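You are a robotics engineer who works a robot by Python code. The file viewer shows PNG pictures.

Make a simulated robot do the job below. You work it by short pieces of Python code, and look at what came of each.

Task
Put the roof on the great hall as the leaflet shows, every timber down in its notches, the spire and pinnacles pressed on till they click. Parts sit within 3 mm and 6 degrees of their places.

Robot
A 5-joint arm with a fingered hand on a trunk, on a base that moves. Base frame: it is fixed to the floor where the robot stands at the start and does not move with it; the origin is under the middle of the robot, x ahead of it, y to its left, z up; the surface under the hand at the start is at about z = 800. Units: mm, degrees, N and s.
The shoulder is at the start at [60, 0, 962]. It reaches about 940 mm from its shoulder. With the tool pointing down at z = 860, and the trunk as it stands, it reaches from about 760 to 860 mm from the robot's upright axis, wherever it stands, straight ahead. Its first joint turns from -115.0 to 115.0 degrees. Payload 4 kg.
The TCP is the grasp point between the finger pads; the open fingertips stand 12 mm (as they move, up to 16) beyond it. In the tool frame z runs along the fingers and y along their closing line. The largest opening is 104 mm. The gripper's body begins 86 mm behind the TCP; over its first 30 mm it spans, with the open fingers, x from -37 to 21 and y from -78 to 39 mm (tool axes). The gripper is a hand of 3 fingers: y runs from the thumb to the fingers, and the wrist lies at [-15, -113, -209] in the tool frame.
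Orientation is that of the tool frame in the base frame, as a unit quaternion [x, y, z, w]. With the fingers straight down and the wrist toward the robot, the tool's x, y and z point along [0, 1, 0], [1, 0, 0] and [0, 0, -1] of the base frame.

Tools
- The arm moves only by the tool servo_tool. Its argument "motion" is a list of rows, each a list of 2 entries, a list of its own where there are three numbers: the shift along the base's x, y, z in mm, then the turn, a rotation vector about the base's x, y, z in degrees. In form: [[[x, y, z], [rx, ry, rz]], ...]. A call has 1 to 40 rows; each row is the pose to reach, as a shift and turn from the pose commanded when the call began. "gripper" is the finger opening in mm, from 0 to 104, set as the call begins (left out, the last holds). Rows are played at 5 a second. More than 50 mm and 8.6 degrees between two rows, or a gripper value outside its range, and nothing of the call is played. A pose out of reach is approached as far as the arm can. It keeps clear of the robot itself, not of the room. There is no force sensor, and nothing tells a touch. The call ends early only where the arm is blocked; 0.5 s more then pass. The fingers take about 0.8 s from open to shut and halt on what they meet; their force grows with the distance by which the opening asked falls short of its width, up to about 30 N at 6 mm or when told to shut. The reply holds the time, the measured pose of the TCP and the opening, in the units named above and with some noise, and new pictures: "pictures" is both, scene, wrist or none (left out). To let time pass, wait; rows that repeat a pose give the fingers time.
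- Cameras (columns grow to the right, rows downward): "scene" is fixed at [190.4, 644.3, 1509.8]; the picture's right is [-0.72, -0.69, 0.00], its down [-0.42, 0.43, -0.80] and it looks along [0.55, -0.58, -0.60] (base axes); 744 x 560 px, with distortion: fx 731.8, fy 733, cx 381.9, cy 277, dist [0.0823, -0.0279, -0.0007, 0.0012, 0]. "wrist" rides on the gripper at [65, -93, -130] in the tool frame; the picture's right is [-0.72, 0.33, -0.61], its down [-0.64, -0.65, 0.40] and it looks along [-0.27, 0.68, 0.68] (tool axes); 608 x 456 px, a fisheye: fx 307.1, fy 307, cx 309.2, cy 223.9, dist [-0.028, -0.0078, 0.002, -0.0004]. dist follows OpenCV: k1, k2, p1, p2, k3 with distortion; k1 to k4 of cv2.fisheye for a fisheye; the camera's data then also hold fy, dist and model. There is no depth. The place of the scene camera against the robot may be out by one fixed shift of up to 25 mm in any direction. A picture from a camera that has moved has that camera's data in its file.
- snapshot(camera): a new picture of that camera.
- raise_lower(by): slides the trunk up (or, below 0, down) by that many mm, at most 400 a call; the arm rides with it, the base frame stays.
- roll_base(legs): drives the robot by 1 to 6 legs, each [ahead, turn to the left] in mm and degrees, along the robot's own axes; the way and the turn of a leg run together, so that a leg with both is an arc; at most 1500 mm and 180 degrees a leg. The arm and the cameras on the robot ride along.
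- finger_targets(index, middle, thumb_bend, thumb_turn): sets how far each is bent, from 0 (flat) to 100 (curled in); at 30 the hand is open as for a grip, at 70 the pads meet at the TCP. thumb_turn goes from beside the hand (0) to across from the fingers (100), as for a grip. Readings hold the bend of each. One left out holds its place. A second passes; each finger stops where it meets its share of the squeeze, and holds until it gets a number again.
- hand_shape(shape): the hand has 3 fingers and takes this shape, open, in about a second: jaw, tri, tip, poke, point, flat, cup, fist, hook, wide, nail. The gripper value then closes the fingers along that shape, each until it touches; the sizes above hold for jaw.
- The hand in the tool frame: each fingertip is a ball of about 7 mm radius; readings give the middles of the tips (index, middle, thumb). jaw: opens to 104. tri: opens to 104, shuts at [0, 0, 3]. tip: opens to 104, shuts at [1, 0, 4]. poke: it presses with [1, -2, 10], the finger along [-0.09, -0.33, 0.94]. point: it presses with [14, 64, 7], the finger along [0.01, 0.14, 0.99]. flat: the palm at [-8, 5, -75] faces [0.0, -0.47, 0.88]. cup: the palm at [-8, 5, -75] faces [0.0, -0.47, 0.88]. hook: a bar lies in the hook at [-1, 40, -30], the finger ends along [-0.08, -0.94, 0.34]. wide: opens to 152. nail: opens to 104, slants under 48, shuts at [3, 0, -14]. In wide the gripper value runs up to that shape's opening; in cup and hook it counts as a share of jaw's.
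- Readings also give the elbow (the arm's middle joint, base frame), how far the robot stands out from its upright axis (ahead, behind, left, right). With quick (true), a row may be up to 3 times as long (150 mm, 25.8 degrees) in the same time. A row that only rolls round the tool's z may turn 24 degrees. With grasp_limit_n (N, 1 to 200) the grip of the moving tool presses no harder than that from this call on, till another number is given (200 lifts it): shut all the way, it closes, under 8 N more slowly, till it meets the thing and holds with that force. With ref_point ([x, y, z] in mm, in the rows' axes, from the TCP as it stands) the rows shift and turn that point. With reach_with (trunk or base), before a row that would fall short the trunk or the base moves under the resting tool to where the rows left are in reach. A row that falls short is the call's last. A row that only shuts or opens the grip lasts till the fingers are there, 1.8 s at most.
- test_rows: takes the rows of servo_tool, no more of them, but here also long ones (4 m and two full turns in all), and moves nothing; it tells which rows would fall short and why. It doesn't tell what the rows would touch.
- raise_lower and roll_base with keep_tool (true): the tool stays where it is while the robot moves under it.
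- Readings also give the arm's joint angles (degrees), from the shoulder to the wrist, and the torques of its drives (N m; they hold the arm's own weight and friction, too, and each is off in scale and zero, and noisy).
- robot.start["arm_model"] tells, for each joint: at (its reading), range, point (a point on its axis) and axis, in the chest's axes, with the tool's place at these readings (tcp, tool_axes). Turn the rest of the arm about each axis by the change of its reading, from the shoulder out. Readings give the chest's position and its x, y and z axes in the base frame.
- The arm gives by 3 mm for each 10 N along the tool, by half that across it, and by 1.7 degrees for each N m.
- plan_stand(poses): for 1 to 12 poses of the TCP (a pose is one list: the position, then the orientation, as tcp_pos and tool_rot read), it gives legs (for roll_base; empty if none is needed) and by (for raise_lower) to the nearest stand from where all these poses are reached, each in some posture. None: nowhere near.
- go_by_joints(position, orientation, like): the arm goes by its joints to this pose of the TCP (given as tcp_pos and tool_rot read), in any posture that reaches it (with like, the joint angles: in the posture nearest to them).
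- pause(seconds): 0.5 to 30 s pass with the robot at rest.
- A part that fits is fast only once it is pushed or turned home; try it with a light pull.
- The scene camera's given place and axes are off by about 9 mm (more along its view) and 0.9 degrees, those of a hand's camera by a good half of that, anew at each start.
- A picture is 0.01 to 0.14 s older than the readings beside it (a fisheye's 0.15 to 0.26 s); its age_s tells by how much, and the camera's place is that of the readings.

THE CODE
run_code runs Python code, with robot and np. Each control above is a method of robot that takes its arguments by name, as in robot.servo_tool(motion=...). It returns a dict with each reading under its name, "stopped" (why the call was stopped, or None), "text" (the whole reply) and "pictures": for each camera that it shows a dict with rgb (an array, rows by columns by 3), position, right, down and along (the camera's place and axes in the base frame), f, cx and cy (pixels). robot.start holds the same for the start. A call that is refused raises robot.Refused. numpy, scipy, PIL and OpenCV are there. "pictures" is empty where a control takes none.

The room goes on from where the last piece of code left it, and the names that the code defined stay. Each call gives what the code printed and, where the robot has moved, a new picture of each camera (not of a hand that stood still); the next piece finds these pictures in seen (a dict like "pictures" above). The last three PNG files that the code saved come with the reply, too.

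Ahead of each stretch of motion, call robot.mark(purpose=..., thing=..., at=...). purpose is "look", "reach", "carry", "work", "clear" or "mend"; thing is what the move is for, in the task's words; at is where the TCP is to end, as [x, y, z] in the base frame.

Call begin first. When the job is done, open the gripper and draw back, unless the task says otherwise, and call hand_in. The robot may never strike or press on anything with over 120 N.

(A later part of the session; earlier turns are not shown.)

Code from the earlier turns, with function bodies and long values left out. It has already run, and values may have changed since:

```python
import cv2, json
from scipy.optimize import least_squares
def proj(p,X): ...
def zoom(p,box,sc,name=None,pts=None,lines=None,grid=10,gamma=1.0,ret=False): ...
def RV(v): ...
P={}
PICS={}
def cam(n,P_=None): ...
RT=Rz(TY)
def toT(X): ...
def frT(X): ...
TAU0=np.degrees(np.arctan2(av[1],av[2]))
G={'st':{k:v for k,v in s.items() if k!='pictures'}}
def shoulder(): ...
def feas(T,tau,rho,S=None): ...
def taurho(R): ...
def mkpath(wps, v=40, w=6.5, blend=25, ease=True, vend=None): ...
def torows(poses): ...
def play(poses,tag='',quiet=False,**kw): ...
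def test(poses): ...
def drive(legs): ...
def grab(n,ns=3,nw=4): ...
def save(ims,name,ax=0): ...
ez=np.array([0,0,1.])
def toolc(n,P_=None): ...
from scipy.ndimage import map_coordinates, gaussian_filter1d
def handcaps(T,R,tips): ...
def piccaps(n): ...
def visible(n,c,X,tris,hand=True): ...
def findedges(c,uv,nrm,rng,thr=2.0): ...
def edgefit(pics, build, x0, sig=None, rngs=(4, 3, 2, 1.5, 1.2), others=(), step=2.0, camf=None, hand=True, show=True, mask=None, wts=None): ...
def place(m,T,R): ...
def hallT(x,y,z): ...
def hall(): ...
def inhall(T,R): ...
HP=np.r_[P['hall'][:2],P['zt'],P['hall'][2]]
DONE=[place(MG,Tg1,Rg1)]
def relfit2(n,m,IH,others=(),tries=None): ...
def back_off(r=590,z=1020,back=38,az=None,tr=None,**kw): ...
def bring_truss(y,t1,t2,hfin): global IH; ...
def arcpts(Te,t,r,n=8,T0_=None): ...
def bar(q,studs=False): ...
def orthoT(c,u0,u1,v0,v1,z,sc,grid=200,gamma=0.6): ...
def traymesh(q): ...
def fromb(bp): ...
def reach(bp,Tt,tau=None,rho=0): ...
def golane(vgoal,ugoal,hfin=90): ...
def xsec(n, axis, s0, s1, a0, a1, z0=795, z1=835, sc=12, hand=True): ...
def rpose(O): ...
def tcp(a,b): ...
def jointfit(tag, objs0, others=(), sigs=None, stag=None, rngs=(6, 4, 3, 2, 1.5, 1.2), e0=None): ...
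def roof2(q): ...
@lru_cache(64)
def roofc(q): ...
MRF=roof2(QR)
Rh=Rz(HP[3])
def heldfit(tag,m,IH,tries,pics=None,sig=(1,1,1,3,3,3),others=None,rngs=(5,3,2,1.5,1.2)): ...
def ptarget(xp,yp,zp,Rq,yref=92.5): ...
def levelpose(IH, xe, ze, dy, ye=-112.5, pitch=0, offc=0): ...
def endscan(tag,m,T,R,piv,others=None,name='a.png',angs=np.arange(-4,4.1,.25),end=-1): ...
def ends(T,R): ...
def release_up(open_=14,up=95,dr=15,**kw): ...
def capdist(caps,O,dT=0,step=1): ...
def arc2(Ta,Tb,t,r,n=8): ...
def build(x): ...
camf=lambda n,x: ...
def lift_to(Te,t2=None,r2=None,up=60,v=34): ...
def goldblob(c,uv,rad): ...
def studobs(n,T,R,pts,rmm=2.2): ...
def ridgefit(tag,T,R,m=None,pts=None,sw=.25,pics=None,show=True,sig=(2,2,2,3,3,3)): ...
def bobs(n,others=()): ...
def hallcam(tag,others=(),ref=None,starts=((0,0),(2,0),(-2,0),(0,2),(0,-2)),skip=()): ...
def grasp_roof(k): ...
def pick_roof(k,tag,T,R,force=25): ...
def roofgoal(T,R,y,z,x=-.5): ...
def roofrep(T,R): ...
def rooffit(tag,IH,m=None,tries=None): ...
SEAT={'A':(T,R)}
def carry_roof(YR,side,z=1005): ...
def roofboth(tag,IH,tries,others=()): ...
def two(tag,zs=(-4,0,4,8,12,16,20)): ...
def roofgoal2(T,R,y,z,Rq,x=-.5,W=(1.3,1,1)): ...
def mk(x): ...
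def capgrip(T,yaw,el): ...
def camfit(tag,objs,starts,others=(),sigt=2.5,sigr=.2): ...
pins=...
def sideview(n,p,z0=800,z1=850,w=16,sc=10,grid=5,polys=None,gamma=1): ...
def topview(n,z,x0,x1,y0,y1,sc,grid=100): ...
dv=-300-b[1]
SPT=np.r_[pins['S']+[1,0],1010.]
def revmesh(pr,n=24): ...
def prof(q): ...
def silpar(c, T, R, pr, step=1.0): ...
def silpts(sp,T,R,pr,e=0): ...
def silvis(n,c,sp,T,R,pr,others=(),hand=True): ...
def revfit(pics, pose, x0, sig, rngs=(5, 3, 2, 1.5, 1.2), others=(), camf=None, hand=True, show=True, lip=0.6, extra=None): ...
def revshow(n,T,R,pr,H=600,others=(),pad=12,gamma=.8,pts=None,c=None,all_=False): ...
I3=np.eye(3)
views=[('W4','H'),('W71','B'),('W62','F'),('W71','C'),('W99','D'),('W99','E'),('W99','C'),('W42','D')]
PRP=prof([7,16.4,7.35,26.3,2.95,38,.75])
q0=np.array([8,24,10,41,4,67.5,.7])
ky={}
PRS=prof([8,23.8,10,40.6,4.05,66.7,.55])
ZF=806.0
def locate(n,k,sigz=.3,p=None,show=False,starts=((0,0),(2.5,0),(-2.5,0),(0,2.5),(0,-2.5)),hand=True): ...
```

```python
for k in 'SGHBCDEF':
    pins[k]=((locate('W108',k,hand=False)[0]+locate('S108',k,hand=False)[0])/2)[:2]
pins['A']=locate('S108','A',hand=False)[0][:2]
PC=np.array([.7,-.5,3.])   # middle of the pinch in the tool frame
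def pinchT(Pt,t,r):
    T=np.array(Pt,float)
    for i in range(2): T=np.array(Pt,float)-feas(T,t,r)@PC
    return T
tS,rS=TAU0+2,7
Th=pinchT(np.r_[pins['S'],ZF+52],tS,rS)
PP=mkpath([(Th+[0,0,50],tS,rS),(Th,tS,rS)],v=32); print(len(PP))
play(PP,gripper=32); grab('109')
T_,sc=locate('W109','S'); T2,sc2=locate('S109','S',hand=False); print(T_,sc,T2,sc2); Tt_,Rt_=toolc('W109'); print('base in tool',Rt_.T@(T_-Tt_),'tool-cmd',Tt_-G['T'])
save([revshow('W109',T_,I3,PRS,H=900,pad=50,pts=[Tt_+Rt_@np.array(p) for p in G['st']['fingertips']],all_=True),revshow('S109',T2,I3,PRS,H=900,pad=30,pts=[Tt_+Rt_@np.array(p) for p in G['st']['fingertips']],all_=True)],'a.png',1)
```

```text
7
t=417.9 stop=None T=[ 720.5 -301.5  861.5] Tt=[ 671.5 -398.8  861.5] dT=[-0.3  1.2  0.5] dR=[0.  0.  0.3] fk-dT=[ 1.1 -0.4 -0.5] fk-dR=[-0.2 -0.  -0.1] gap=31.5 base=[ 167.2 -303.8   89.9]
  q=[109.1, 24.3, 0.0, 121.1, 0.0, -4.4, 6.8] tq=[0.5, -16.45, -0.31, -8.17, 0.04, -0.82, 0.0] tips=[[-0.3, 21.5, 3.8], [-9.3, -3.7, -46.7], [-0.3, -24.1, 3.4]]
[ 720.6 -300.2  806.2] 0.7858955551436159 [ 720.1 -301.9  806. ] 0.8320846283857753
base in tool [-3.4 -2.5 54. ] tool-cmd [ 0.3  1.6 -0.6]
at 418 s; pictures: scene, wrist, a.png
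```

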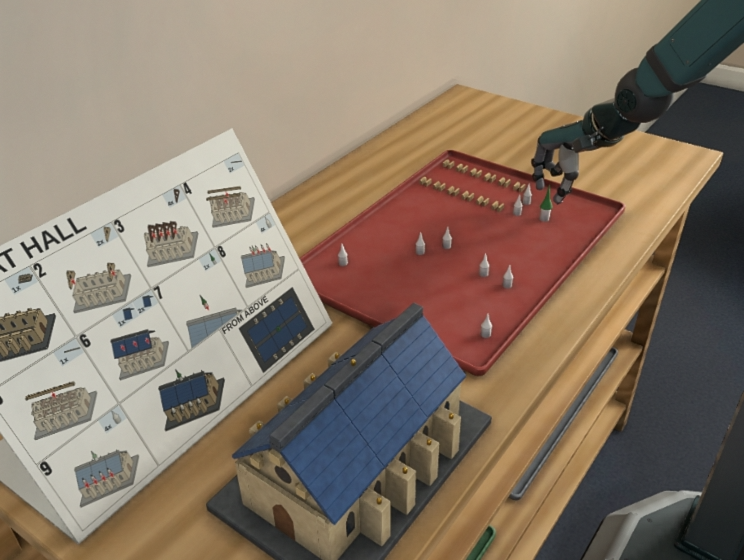

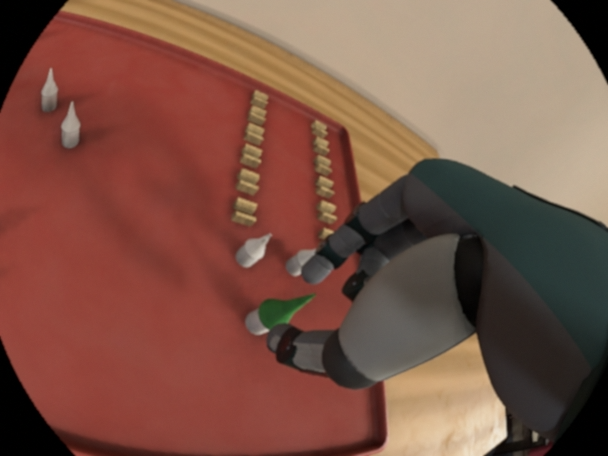

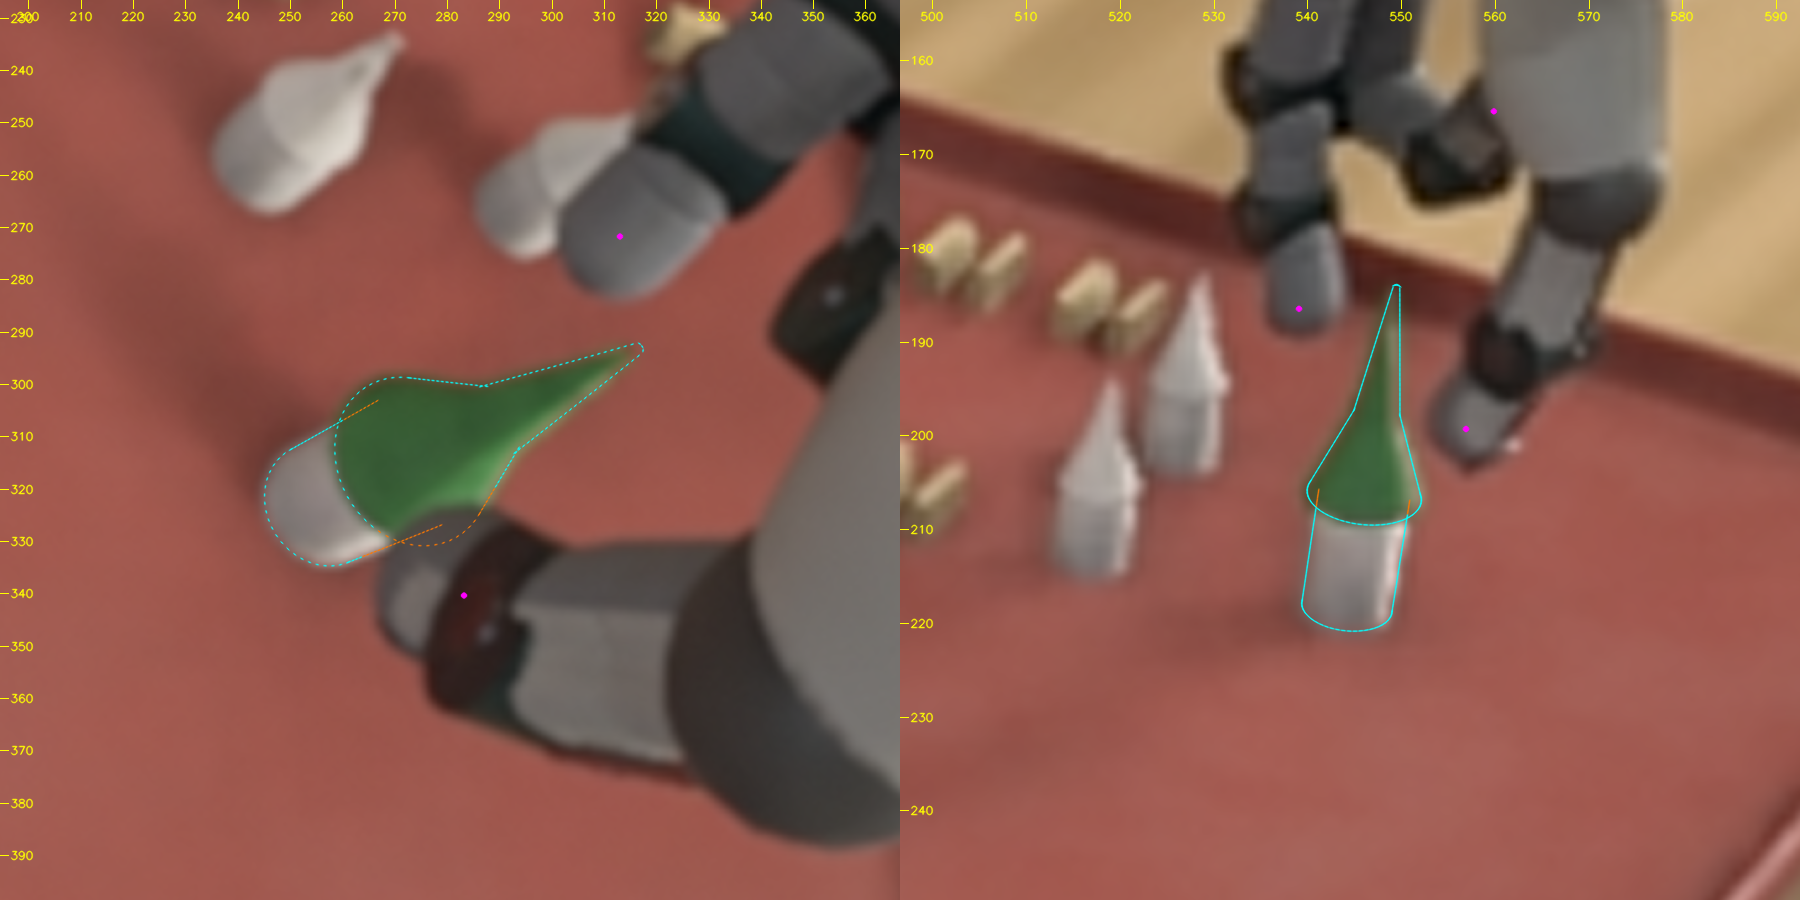

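```python
PC=np.array([.4,-.6,3.4])
def servo_to(tag,Pm,t,r):
    # bring the middle of the pinch to the point Pm as measured in wrist picture tag
    Tt_,Rt_=toolc('W'+tag); return pinchT(Pm-(Tt_-G['T']),t,r)
def axisintool(tag,T_,R_=I3):
    Tt_,Rt_=toolc('W'+tag); b=Rt_.T@(T_-Tt_); a=Rt_.T@R_[:,2]; h=(PC[2]-b[2])/a[2]; print('axis at pinch',(b+a*h-PC)[:2].round(2),'grip height',round(h,2),'up in tool',a.round(3),'base',b.round(2)); return b,a
def tipspts(tag): Tt_,Rt_=toolc('W'+tag); return [Tt_+Rt_@np.array(p) for p in PICS['W'+tag]['st']['fingertips']]
Tg=servo_to('109',T_+[0,0,13],tS,rS); print(Tg-G['T'])
play(mkpath([(Tg,tS,rS)],v=16)); grab('110')
T_,sc=locate('W110','S'); print(T_,sc); axisintool('110',T_)
save([revshow('W110',T_,I3,PRS,H=900,pad=30,pts=tipspts('110'),all_=True),revshow('S110',T2,I3,PRS,H=900,pad=20,pts=tipspts('110'),all_=True)],'a.png',1)
```

```text
[ -0.2   0.2 -37.8]
t=419.1 stop=None T=[ 721.8 -301.7  825.3] Tt=[ 672.8 -399.2  825.3] dT=[1.3 0.9 2.2] dR=[-0.2  0.   0.3] fk-dT=[-0.4 -0.1 -1.5] fk-dR=[0. 0. 0.] gap=31.5 base=[ 167.2 -303.7   89.9]
  q=[109.1, 29.5, 0.0, 121.2, 0.0, -9.7, 6.7] tq=[0.45, -17.16, -0.37, -7.33, 0.04, -0.85, 0.01] tips=[[-0.2, 23.1, 4.0], [-9.3, -3.7, -46.7], [-0.3, -24.1, 3.4]]
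[ 720.5 -299.8  806.2] 0.7202374695568846
axis at pinch [ 0.7 -0.4] grip height 13.71 up in tool [ 0.1  0.  -1. ] base [ 0.1 -1.5 17.1]
at 419 s; pictures: scene, wrist, a.png
```

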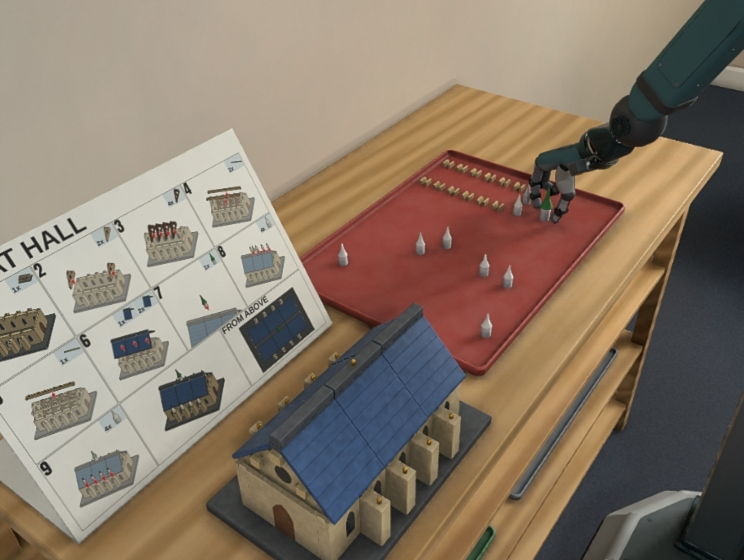

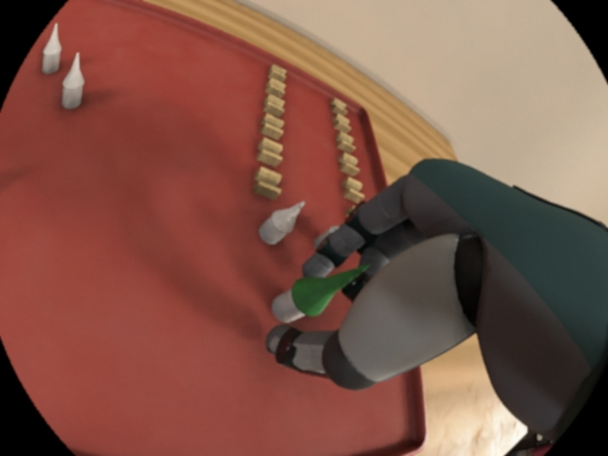

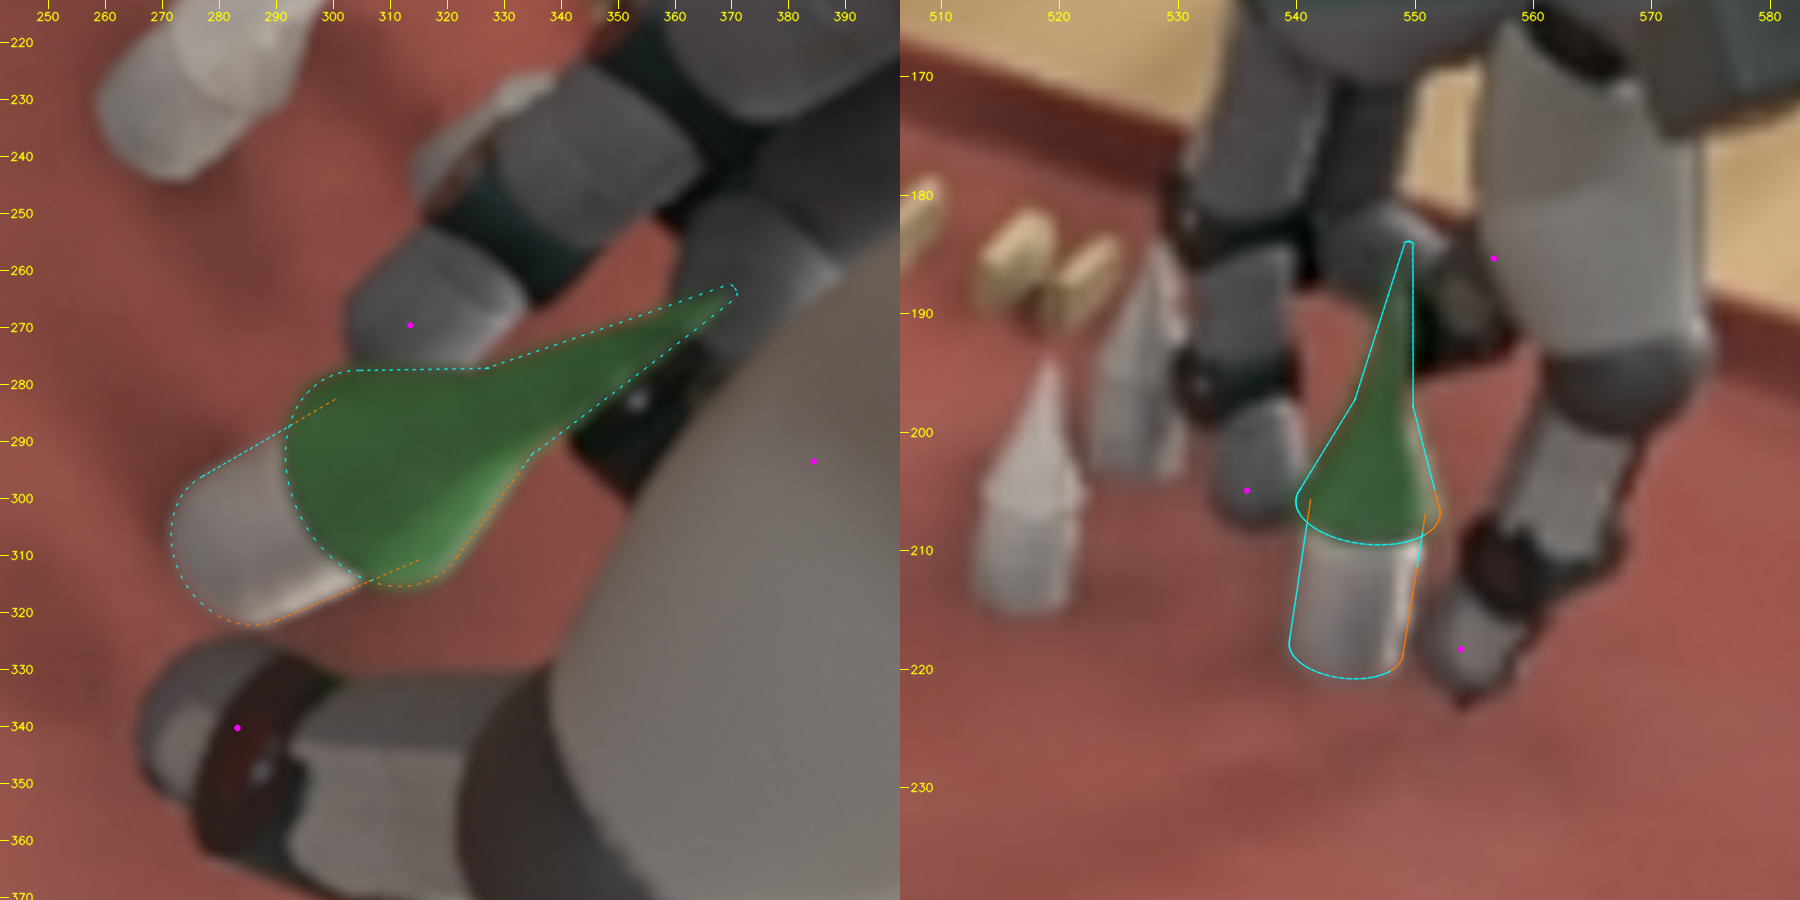

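```python
play([(G['T'],G['R'])],gripper=0,grasp_limit_n=7); grab('111')
def inpinch(tag,pr,b0,a0,sig=(1,1,.5,4,4),others=(),pics=None,starts=None,show=True):
    # base b0 and axis a0 in the tool frame; tilts are about the pinch point
    w='W'+tag; Tt_,Rt_=toolc(w); pics=pics or [w]; h=(PC[2]-b0[2])/a0[2]; c0=b0+a0*h; out=[]
    def axisR(a): x=np.cross([0,1,0],a); x/=np.linalg.norm(x); return np.c_[x,np.cross(a,x),a]
    for s_ in starts or [np.zeros(5)]:
        def pose(n,x):
            x=x+s_; a=RV([x[3],x[4],0])@a0; return Tt_+Rt_@(c0+x[:3]-a*h),Rt_@axisR(a),pr
        x,sc=revfit(pics,pose,np.zeros(5),sig,others=others,show=False); out.append((sc,*pose(w,x)[:2]))
    sc,T_,R_=max(out,key=lambda o:o[0]); print('score',round(sc,2),'base',T_.round(2),'tilt (table)',np.degrees(RT.T@R_[:,2])[:2].round(2)); return (T_,R_)+axisintool(tag,T_,R_)
b0,a0=axisintool('110',T_)
Ts,Rs,b1,a1=inpinch('111',PRS,b0,a0)
save([revshow('W111',Ts,Rs,PRS,H=900,pad=30,pts=tipspts('111'),all_=True),revshow('S111',Ts+(T2-T_),Rs,PRS,H=900,pad=20,pts=tipspts('111'),all_=True)],'a.png',1)
```

```text
t=420.4 stop=None T=[ 721.9 -301.8  825.1] Tt=[ 672.9 -399.3  825.1] dT=[1.4 0.8 2. ] dR=[-0.1  0.1  0.3] fk-dT=[-0.2 -0.1 -1.1] fk-dR=[-0.1 -0.1  0. ] gap=13.1 base=[ 167.2 -303.7   89.9]
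  q=[109.1, 29.5, 0.0, 121.2, 0.0, -9.8, 6.7] tq=[0.53, -17.31, -0.41, -6.9, 0.02, -0.87, 0.01] tips=[[0.9, 9.8, 4.3], [-9.4, -3.9, -49.0], [-0.4, -15.2, 2.5]]
axis at pinch [ 0.7 -0.4] grip height 13.71 up in tool [ 0.1  0.  -1. ] base [ 0.1 -1.5 17.1]
score 0.73 base [ 718.7 -299.2  805.7] tilt (table) [0.3 0.6]
axis at pinch [ 0.9 -2.4] grip height 13.98 up in tool [ 0.1  0.  -1. ] base [ 0.1 -3.4 17.3]
at 420 s; pictures: scene, wrist, a.png
```

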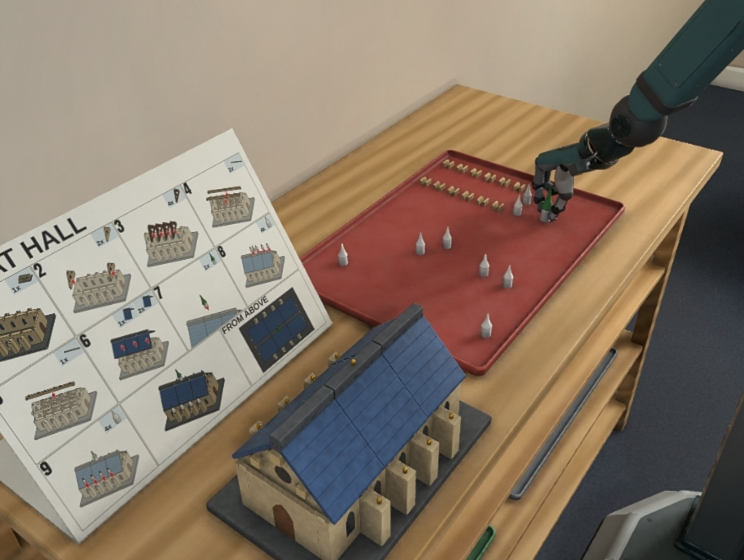

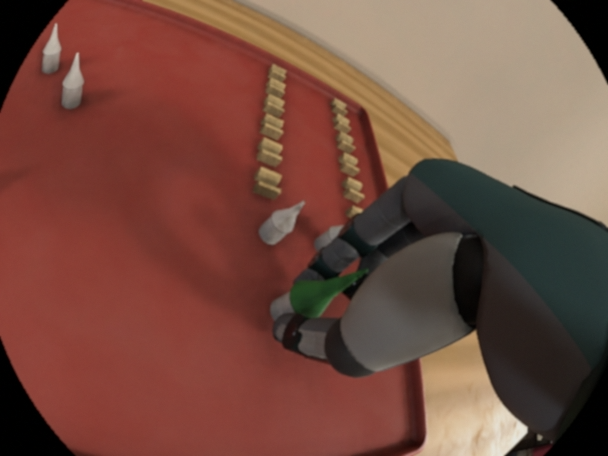

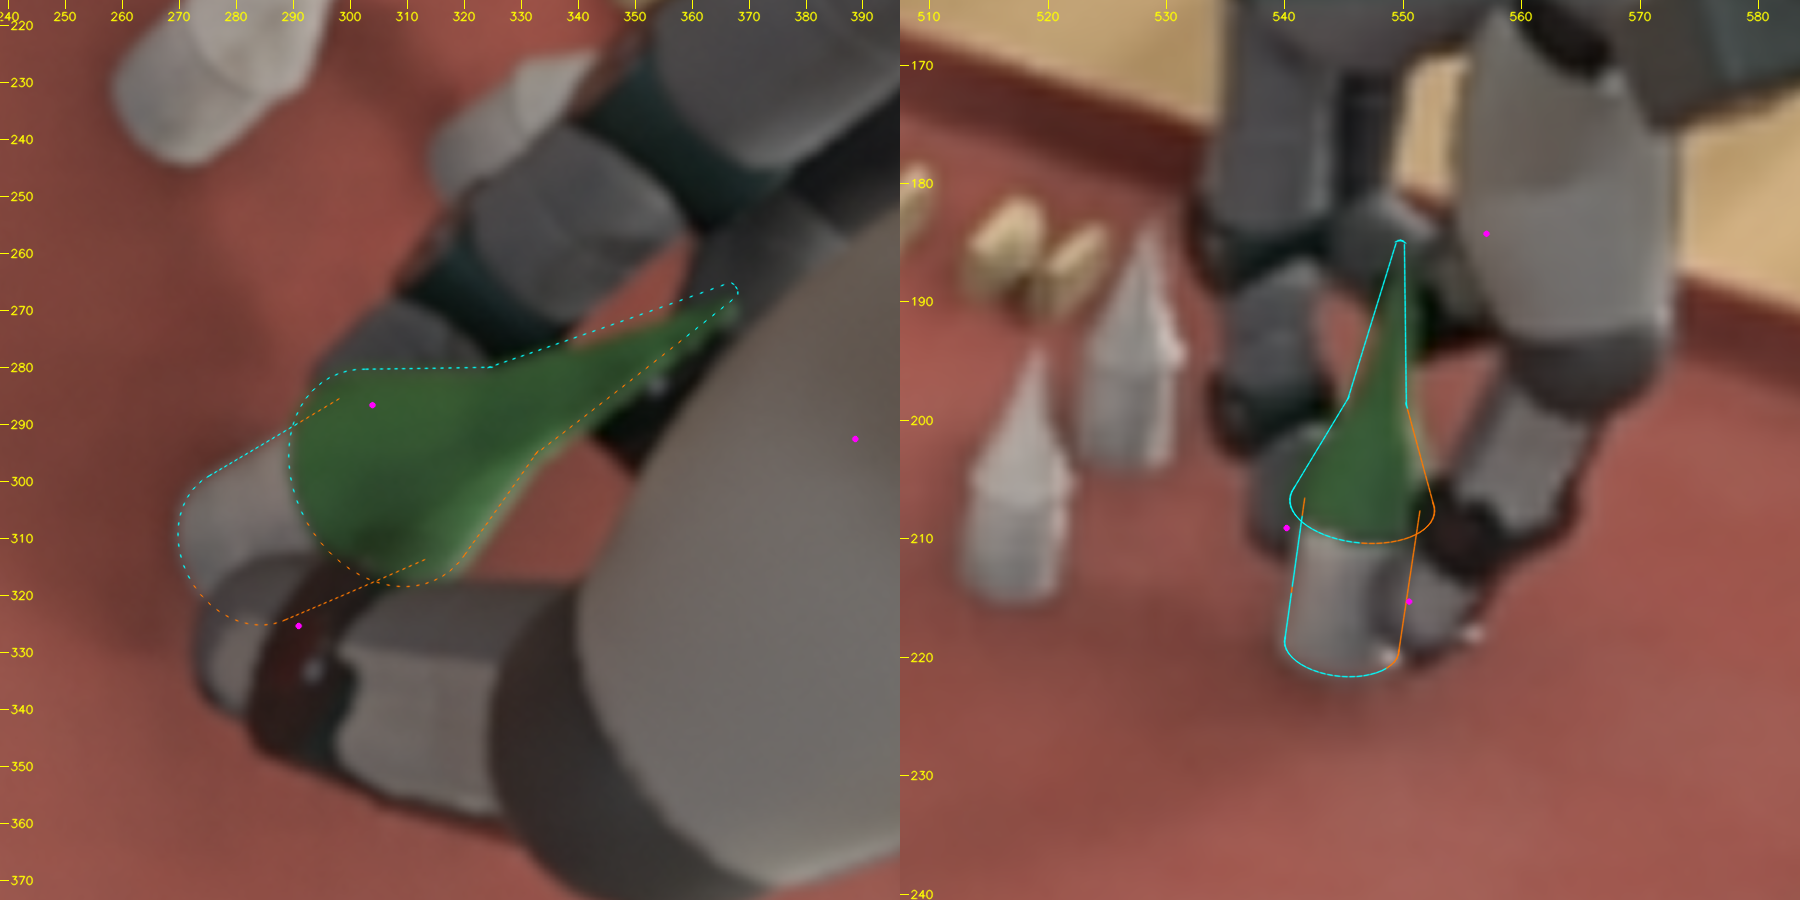

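```python
handcaps0=handcaps
def handcaps(T,R,tips):
    tips=np.array(tips,float)
    if tips[1,2]>-20: return handcaps0(T,R,tips)
    t=tips[0]; g=(t[1]-7)/52.; b=np.array([10,27.,-80]); k2=t+np.array([2,8*(1-g)+1*g,-19]); k1=k2+np.array([3,9*(1-g)-4*g,-25]); caps=[(t,k2,7),(k2,k1,8),(k1,b,10)]
    t=tips[1]; k2=np.array([-10,4,-31.]); k1=np.array([-12,30,-43.]); caps+=[(t,k2,7),(k2,k1,8),(k1,np.array([-14,27.,-86]),10)]
    t=tips[2]; g=(-t[1]-8)/52.; k2=t+[0,-9*(1-g)+2*g,-16]; k1=k2+[1,-13*(1-g)+6*g,-27]; caps+=[(t,k2,7.8),(k2,k1,8.5),(k1,np.array([0,-42.,-100]),13)]
    caps+=[(np.array([-3,22.,-92]),np.array([-12,-70.,-150]),30),(np.array([-15,-70.,-152]),np.array([-15,-113.,-209]),46)]
    return [(T+R@a,T+R@b,r) for a,b,r in caps]
def capmask(n,box,sc):
    c=cam(n); im=zoom(c,box,sc,ret=True,gamma=.7); L=[]
    for a,b_,r_ in piccaps(n)[:9]:
        for X in(a,b_):
            d=X-c['position']; d/=np.linalg.norm(d); e1=np.cross(d,ez); e1/=np.linalg.norm(e1); e2=np.cross(d,e1); an=np.linspace(0,2*np.pi,40); L.append(proj(c,X+r_*(np.cos(an)[:,None]*e1+np.sin(an)[:,None]*e2)))
    return zoom(c,box,sc,ret=True,gamma=.7,lines=L)
save([capmask('W111',(250,180,450,400),4),capmask('S111',(515,145,595,233),10)],'a.png',1)
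ST5=[np.r_[0,0,0,i,j] for i in(-4,0,4) for j in(-4,0,4)]
Ts,Rs,b1,a1=inpinch('111',PRS,b1,a1,starts=ST5)
save([revshow('W111',Ts,Rs,PRS,H=900,pad=30,pts=tipspts('111'),all_=True),revshow('S111',Ts+(T2-T_),Rs,PRS,H=900,pad=20,pts=tipspts('111'),all_=True)],'b.png',1)
```

```text
score 0.71 base [ 718.9 -299.3  805.5] tilt (table) [-0.1  1.3]
axis at pinch [ 1.  -2.3] grip height 14.27 up in tool [ 0.1  0.  -1. ] base [ 0.  -3.2 17.6]
at 420 s; pictures: a.png, b.png
```

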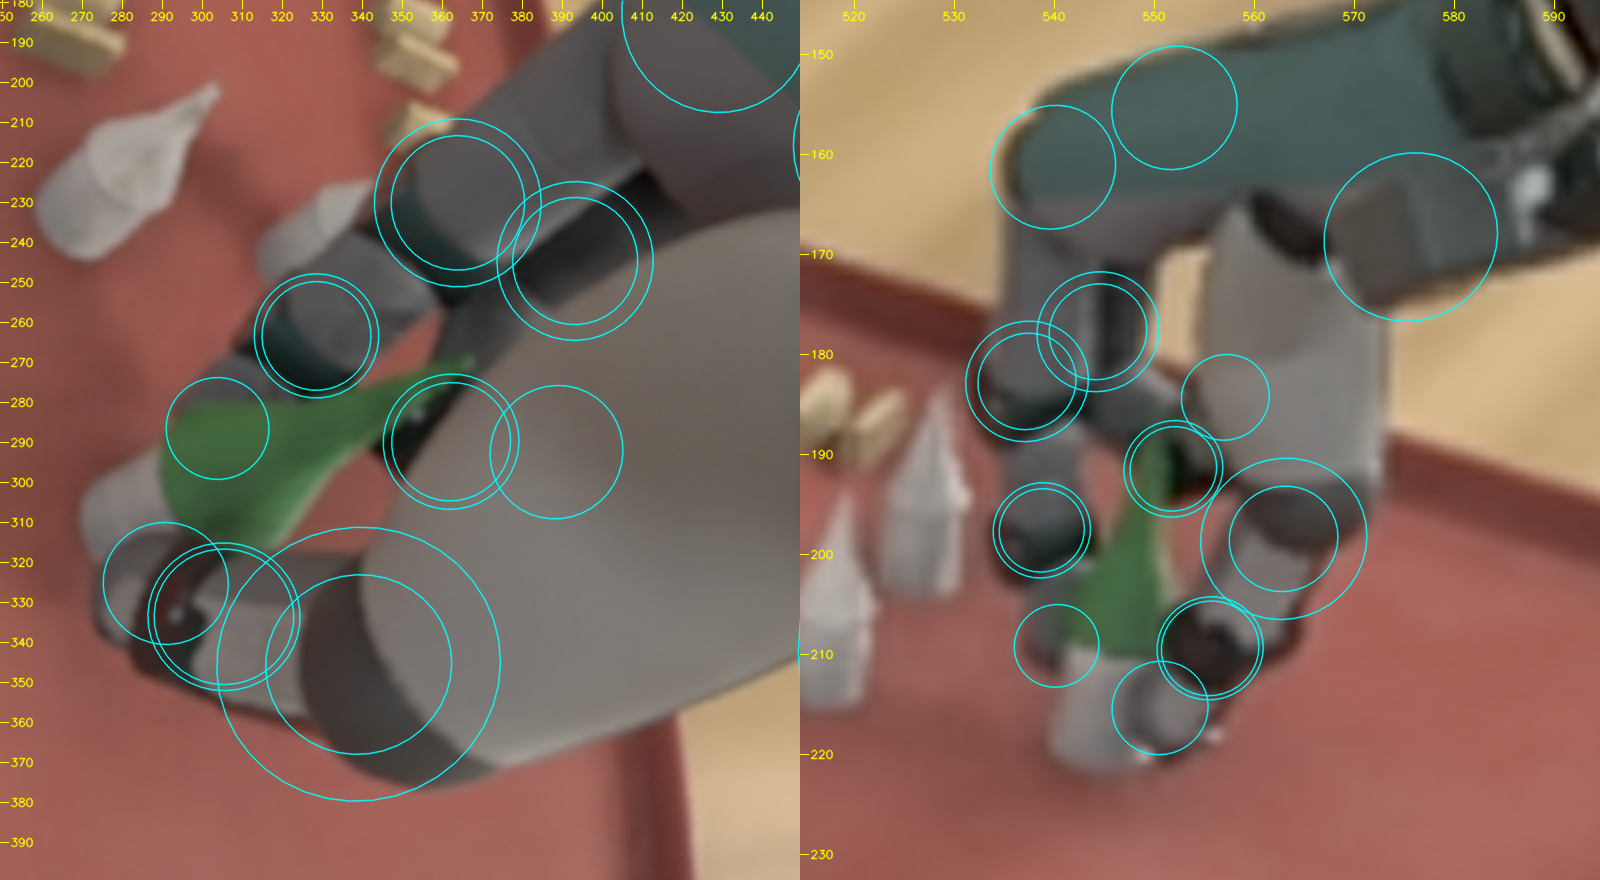

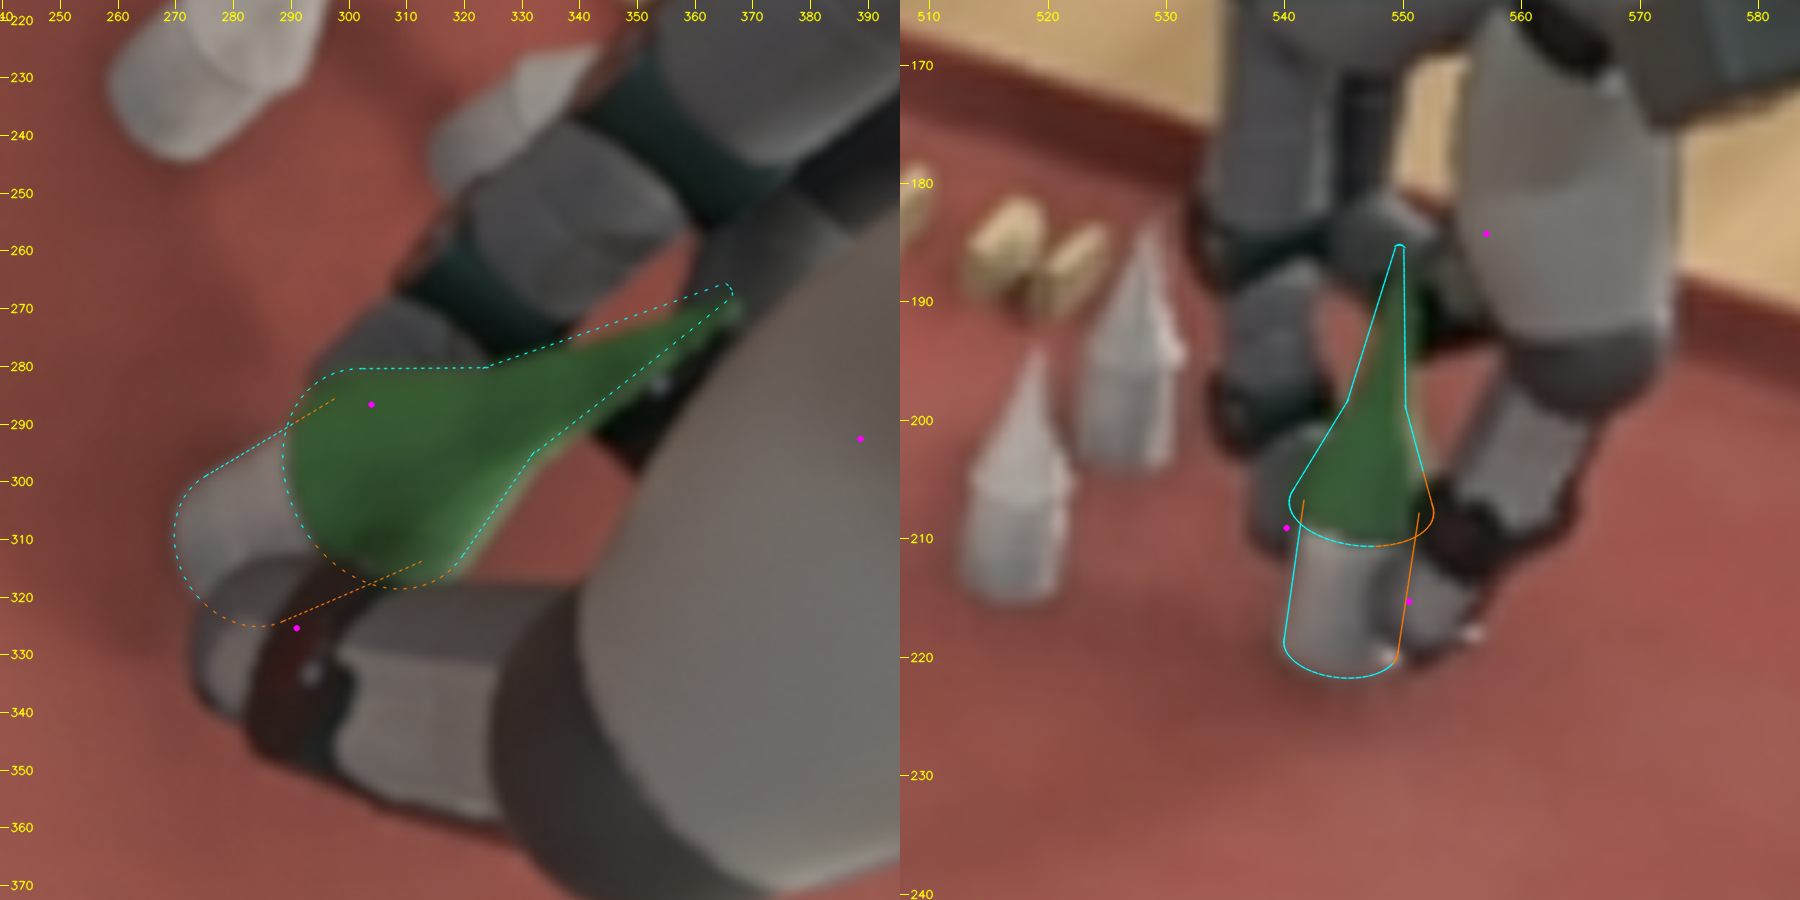

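```python
def greenedges(c,uv,nr,rng):
    if 'gr' not in c: im=c['rgbf']; c['gr']=(100*(im[...,1]-np.maximum(im[...,0],im[...,2]))/(im[...,1]+25)).clip(-3,100).astype(np.float32)
    ts=np.arange(-rng-1,rng+1.01,0.25); q=uv[:,None]+nr[:,None]*ts[None,:,None]
    pf=cv2.remap(c['gr'],q[...,0].astype(np.float32),q[...,1].astype(np.float32),cv2.INTER_LINEAR); g=-gaussian_filter1d(pf,2,axis=1,order=1,mode='nearest')*4
    j=np.clip(g.argmax(1),1,len(ts)-2); i=np.arange(len(uv)); st=g[i,j]; return ts[j],np.where((st>2)&(np.abs(ts[j])<=rng),np.minimum(1,st/5),0)
def revfit(pics,pose,x0,sig,rngs=(6,4,3,2,1.5,1.2),others=(),camf=None,hand=True,show=True,lip=.6,extra=None):
    x0=np.array(x0,float); x=x0.copy(); camf=camf or (lambda n,x:cam(n)); sig=np.array(sig,float); CC={}
    for rng in rngs:
        data=[]
        for n in pics:
            c=camf(n,x); c.update(CC.get(n,{})); T,R,pr=pose(n,x); sp=silpar(c,T,R,pr); X,ok=silvis(n,c,sp,T,R,pr,others,hand); sp,X=sp[ok],X[ok]
            if len(sp)<3: continue
            uv=proj(c,X); t=proj(c,silpts(sp,T,R,pr,1))-uv; t/=np.linalg.norm(t,axis=1)[:,None]+1e-12; nr=np.c_[-t[:,1],t[:,0]]
            ax=T+np.outer((X-T)@R[:,2],R[:,2]); nr*=np.sign(((uv-proj(c,ax))*nr).sum(1))[:,None]
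            off,w=findedges(c,uv,nr,rng); w=w*np.where(sp[:,3]==2,lip,1)
            if pr[-1][0]>50:
                gi=sp[:,0]>=2
                if rng>1.9 and gi.any(): off[gi],w[gi]=greenedges(c,uv[gi],nr[gi],rng)
            CC[n]={k:c[k] for k in('g','gr') if k in c}
            w=w*min(1,np.sqrt(c['f']/np.linalg.norm(T-c['position'])/3)); data.append((n,sp,uv+nr*off[:,None],nr,w,off))
        def res(x): return np.concatenate([((proj(camf(n,x),silpts(sp,*pose(n,x)))-q)*nr).sum(1) for n,sp,q,nr,w,_ in data])
        W=np.concatenate([d[4] for d in data]); I=np.eye(len(x))
        for it in range(2):
            r=res(x); J=np.stack([(res(x+I[j]*1e-2)-r)/1e-2 for j in range(len(x))],1)
            w=W**2/(1+(r/(0.35*rng))**2)/0.5**2; A=J.T@(J*w[:,None])+np.diag(1/sig**2); b=J.T@(w*r)+(x-x0)/sig**2
            if extra is not None: r2=extra(x); J2=np.stack([(extra(x+I[j]*1e-2)-r2)/1e-2 for j in range(len(x))],1); A=A+J2.T@J2; b=b+J2.T@r2
            x=x-np.linalg.solve(A,b)
    r=res(x); sd=np.sqrt(np.diag(np.linalg.inv(A))); sc=float(np.mean((W>0)*np.exp(-.5*(r/.6)**2)))
    if show: print('fit',np.round(x,2).tolist(),'+-',np.round(sd,2).tolist(),{d[0]:len(d[1]) for d in data},'score',round(sc,2))
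    return x,sc
np.set_printoptions(precision=2,suppress=True)
T_,sc=locate('W110','S'); T2,sc2=locate('S109','S',hand=False); print(T_,sc,T2,sc2)
P['e_tW111'][:]=T2-T_
Ts,Rs,b1,a1=inpinch('111',PRS,b1,a1,starts=ST5[::4])
Ts,Rs,b1,a1=inpinch('111',PRS,b1,a1,starts=ST5[::4],pics=['W111','S111'])
save([revshow('W111',Ts,Rs,PRS,H=900,pad=30,pts=tipspts('111'),all_=True),revshow('S111',Ts,Rs,PRS,H=900,pad=20,pts=tipspts('111'),all_=True)],'b.png',1)
```

```text
[ 720.41 -299.77  806.48] 0.7458304592078888 [ 720.11 -301.97  806.01] 0.8257314204492827
score 0.63 base [ 718.31 -301.16  805.41] tilt (table) [ 0.23 -1.35]
axis at pinch [ 0.68 -2.38] grip height 13.81 up in tool [ 0.06  0.04 -1.  ] base [ 0.32 -3.6  17.17]
score 0.72 base [ 718.16 -301.    805.81] tilt (table) [ 0.05 -1.03]
axis at pinch [ 0.84 -2.64] grip height 13.41 up in tool [ 0.06  0.04 -1.  ] base [ 0.46 -3.78 16.77]
at 420 s; pictures: b.png
```

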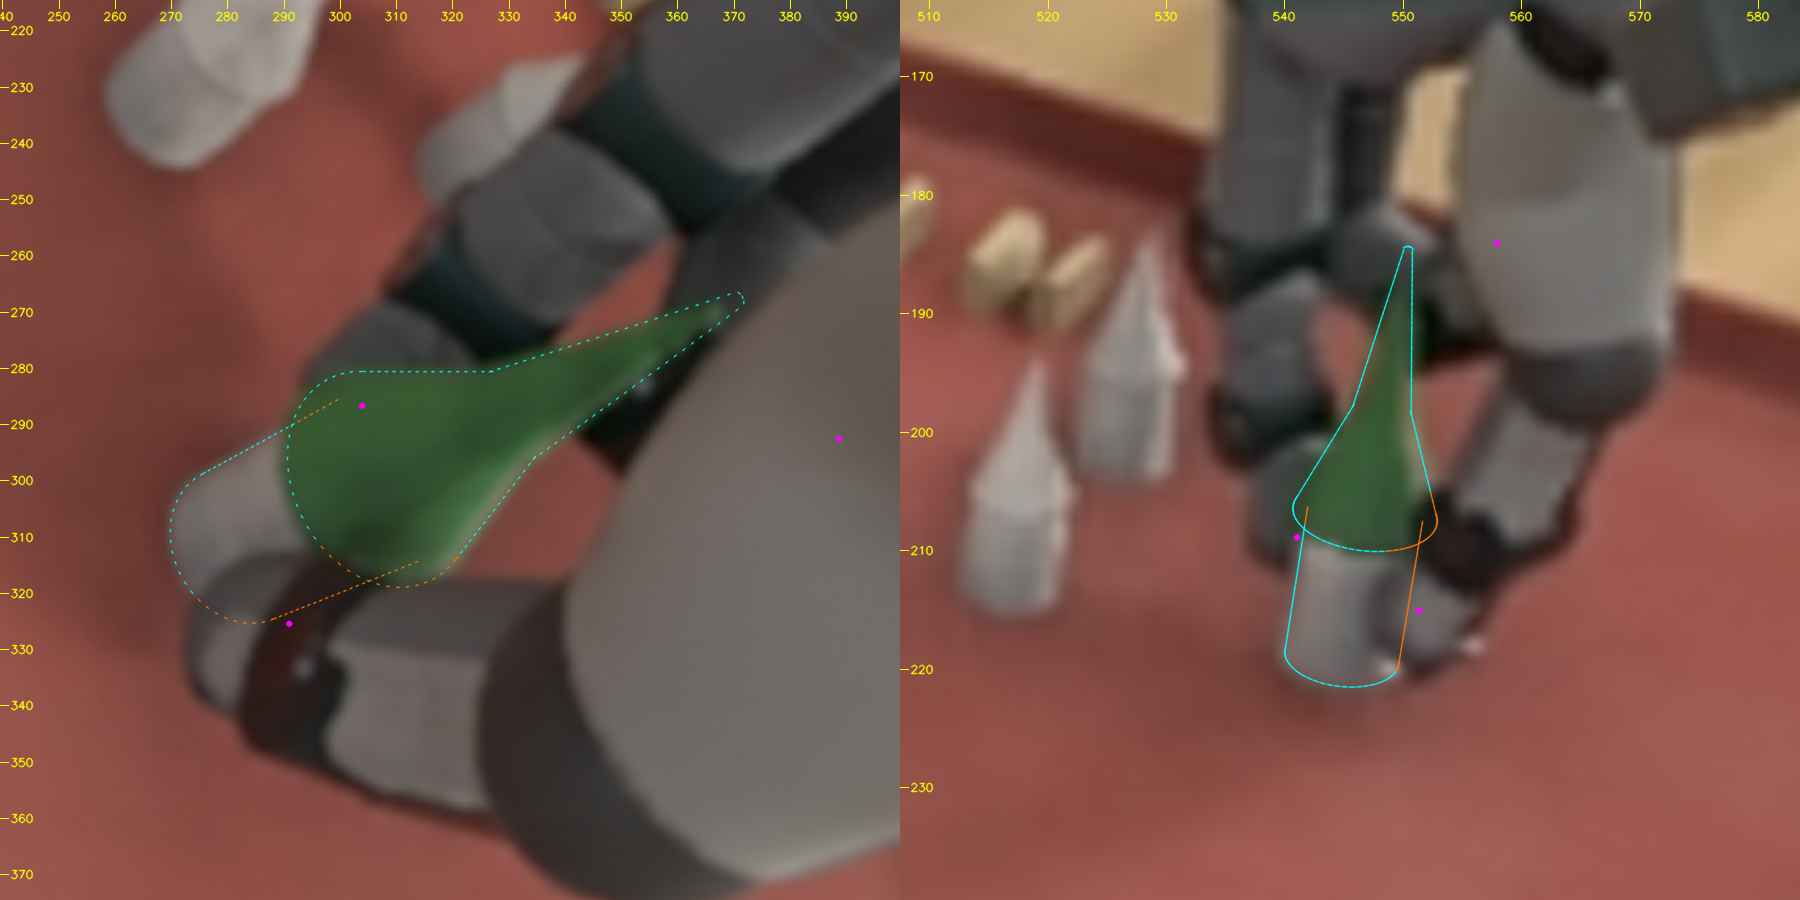

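```python
def triblob(pics,X0,rmm=2.2):
    obs=[]
    for n in pics:
        c=cam(n); uv=proj(c,X0[None])[0]; q=goldblob(c,uv,rmm*c['f']/np.linalg.norm(X0-c['position']))
        if q is not None: obs.append((c,q)); print(n,q-uv)
    o=least_squares(lambda x:np.concatenate([proj(c,x[None])[0]-q for c,q in obs]),X0); print(o.fun); return o.x
XS=triblob(['W107','S107','S108'],hallT(-.3,0,79.5)); print('stud in hall',Rh.T@(XS-HP[:3]))
def upright(Tb,b,a,tilt=(0,0)):
    # tool pose that puts the held part's base at Tb with its axis vertical
    up=RT@np.r_[np.radians(tilt),1]; T=np.array(Tb,float)+[0,0,15]
    for i in range(3):
        o=least_squares(lambda x:(feas(T,x[0],x[1])@a)[:2]-up[:2],[TAU0,0]); R=feas(T,*o.x); T=Tb-R@b
    return T,o.x[0],o.x[1]
def ihc(Tp,Rp): return G['R'].T@(Tp-G['T']),G['R'].T@Rp[:,2]
Te,te,re=upright(hallT(-.3,0,97),b1,a1); print(toT(Te),te,re,np.linalg.norm((Te-shoulder())[:2]))
T0_=G['T'].copy(); t,r,_=taurho(G['R'])
p1=[(T0_+[0,0,5],G['R']),(T0_+[0,0,15],G['R'])]; G['T']=p1[-1][0]
Ta=T0_+[0,0,70]; Tb=Te+[0,0,32]; mid=arc2(Ta,Tb,te,re,10); mid=[(np.r_[m[0][:2],Ta[2]+(Tb[2]-Ta[2])*min(1,(i+1)/6.5)],m[1],m[2]) for i,m in enumerate(mid)]
p2=mkpath([(Ta,t,r)]+mid+[(Te,te,re)],v=38,blend=30); G['T']=T0_; PP=p1+p2
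print(np.array([toT(p[0]) for p in PP]).round(0).tolist()); o=test(PP)
```

```text
W107 [0.66 0.13]
S107 [-0.36 -0.12]
S108 [-0.34 -0.12]
[-0.32 -0.23  0.3  -0.19  0.28 -0.2 ]
stud in hall [-0.21 -0.04 79.86]
[621.44 193.82 998.06] 39.425597569610275 5.295311291629477 630.5773450198882
[[671.0, -400.0, 828.0], [671.0, -400.0, 838.0], [671.0, -400.0, 857.0], [674.0, -395.0, 893.0], [688.0, -364.0, 907.0], [700.0, -332.0, 920.0], [711.0, -299.0, 933.0], [719.0, -264.0, 945.0], [726.0, -230.0, 957.0], [729.0, -195.0, 969.0], [731.0, -160.0, 981.0], [731.0, -125.0, 993.0], [728.0, -90.0, 1005.0], [724.0, -55.0, 1017.0], [716.0, -19.0, 1024.0], [707.0, 17.0, 1030.0], [695.0, 52.0, 1030.0], [682.0, 86.0, 1030.0], [665.0, 120.0, 1030.0], [647.0, 152.0, 1030.0], [628.0, 184.0, 1030.0], [621.0, 194.0, 1011.0], [621.0, 194.0, 998.0]]
every row is in reach
fingertips at the last pose, as now bent (base frame): [[595.0, 287.0, 995.0], [593.0, 267.0, 1047.0], [578.0, 268.0, 995.0]]
at 420 s; pictures: scene, wrist
```

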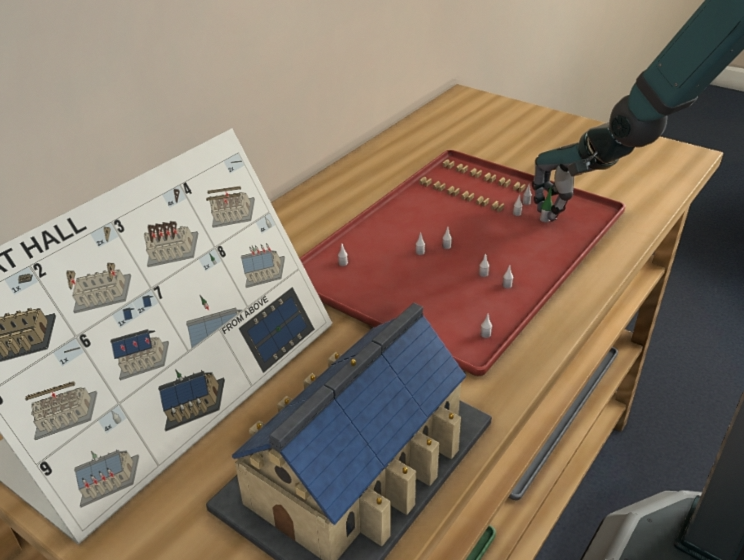

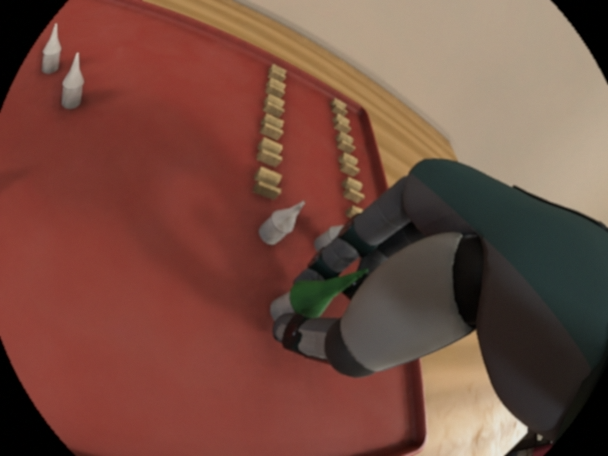

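```python
G['T']=p1[-1][0]
p2=mkpath([(T0_+[0,0,65],t,r),(frT([636,10,1015]),te,re),(Te+[0,0,20],te,re),(Te,te,re)],v=38,blend=30); G['T']=T0_; PP=p1+p2
o=robot.test_rows(motion=torows(PP)); print(o['text'][:40],len(PP))
robot.mark(purpose='carry',thing='spire',at=(Te-[0,0,20]).tolist())
play(PP); grab('112'); hallcam('112')
Ts,Rs,b2,a2=inpinch('112',PRS,b1,a1,starts=ST5[::4],others=DONE[-3:]); print('in hall',Rh.T@(Ts-HP[:3]))
Ts,Rs,b2,a2=inpinch('112',PRS,b1,a1,starts=ST5[::4],pics=['W112','S112'],others=DONE[-3:]); print('in hall',Rh.T@(Ts-HP[:3]))
save([revshow('W112',Ts,Rs,PRS,H=900,pad=30,pts=[XS],all_=True),revshow('S112',Ts,Rs,PRS,H=900,pad=25,pts=[XS],all_=True)],'b.png',1)
```

```text
every row is in reach
fingertips at the  22
t=425.3 stop=None T=[587.8 279.9 998.5] Tt=[621.03 195.37 998.5 ] dT=[-0.62  1.48  0.44] dR=[ 0.05  0.02 -0.2 ] fk-dT=[ 1.7  -1.17  0.16] fk-dR=[ 0.04 -0.01  0.05] gap=12.0 base=[ 167.17 -303.62   89.9 ]
  q=[47.7, 24.8, 0.0, 93.0, 0.0, 22.7, 5.4] tq=[0.14, -19.8, -0.35, -10.24, 0.03, -0.88, 0.05] tips=[[1.3, 11.2, 3.3], [-7.6, -2.6, -56.3], [-0.4, -15.2, 2.5]]
hall score 0.64 studs 6 cam err [1.31 1.08 2.12] [-0.39  0.1  -0.26] tool-cmd [0.49 0.52 0.86]
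score 0.79 base [584.83 279.06 982.65] tilt (table) [0.73 0.88]
axis at pinch [ 2.37 -2.02] grip height 12.95 up in tool [ 0.06  0.05 -1.  ] base [ 1.98 -3.32 16.3 ]
in hall [-0.43  1.91 98.44]
score 0.75 base [585.05 279.17 982.45] tilt (table) [0.23 0.69]
axis at pinch [ 2.33 -1.9 ] grip height 13.15 up in tool [ 0.06  0.04 -1.  ] base [ 1.89 -3.1  16.51]
in hall [-0.2   2.   98.24]
at 425 s; pictures: scene, wrist, b.png
```

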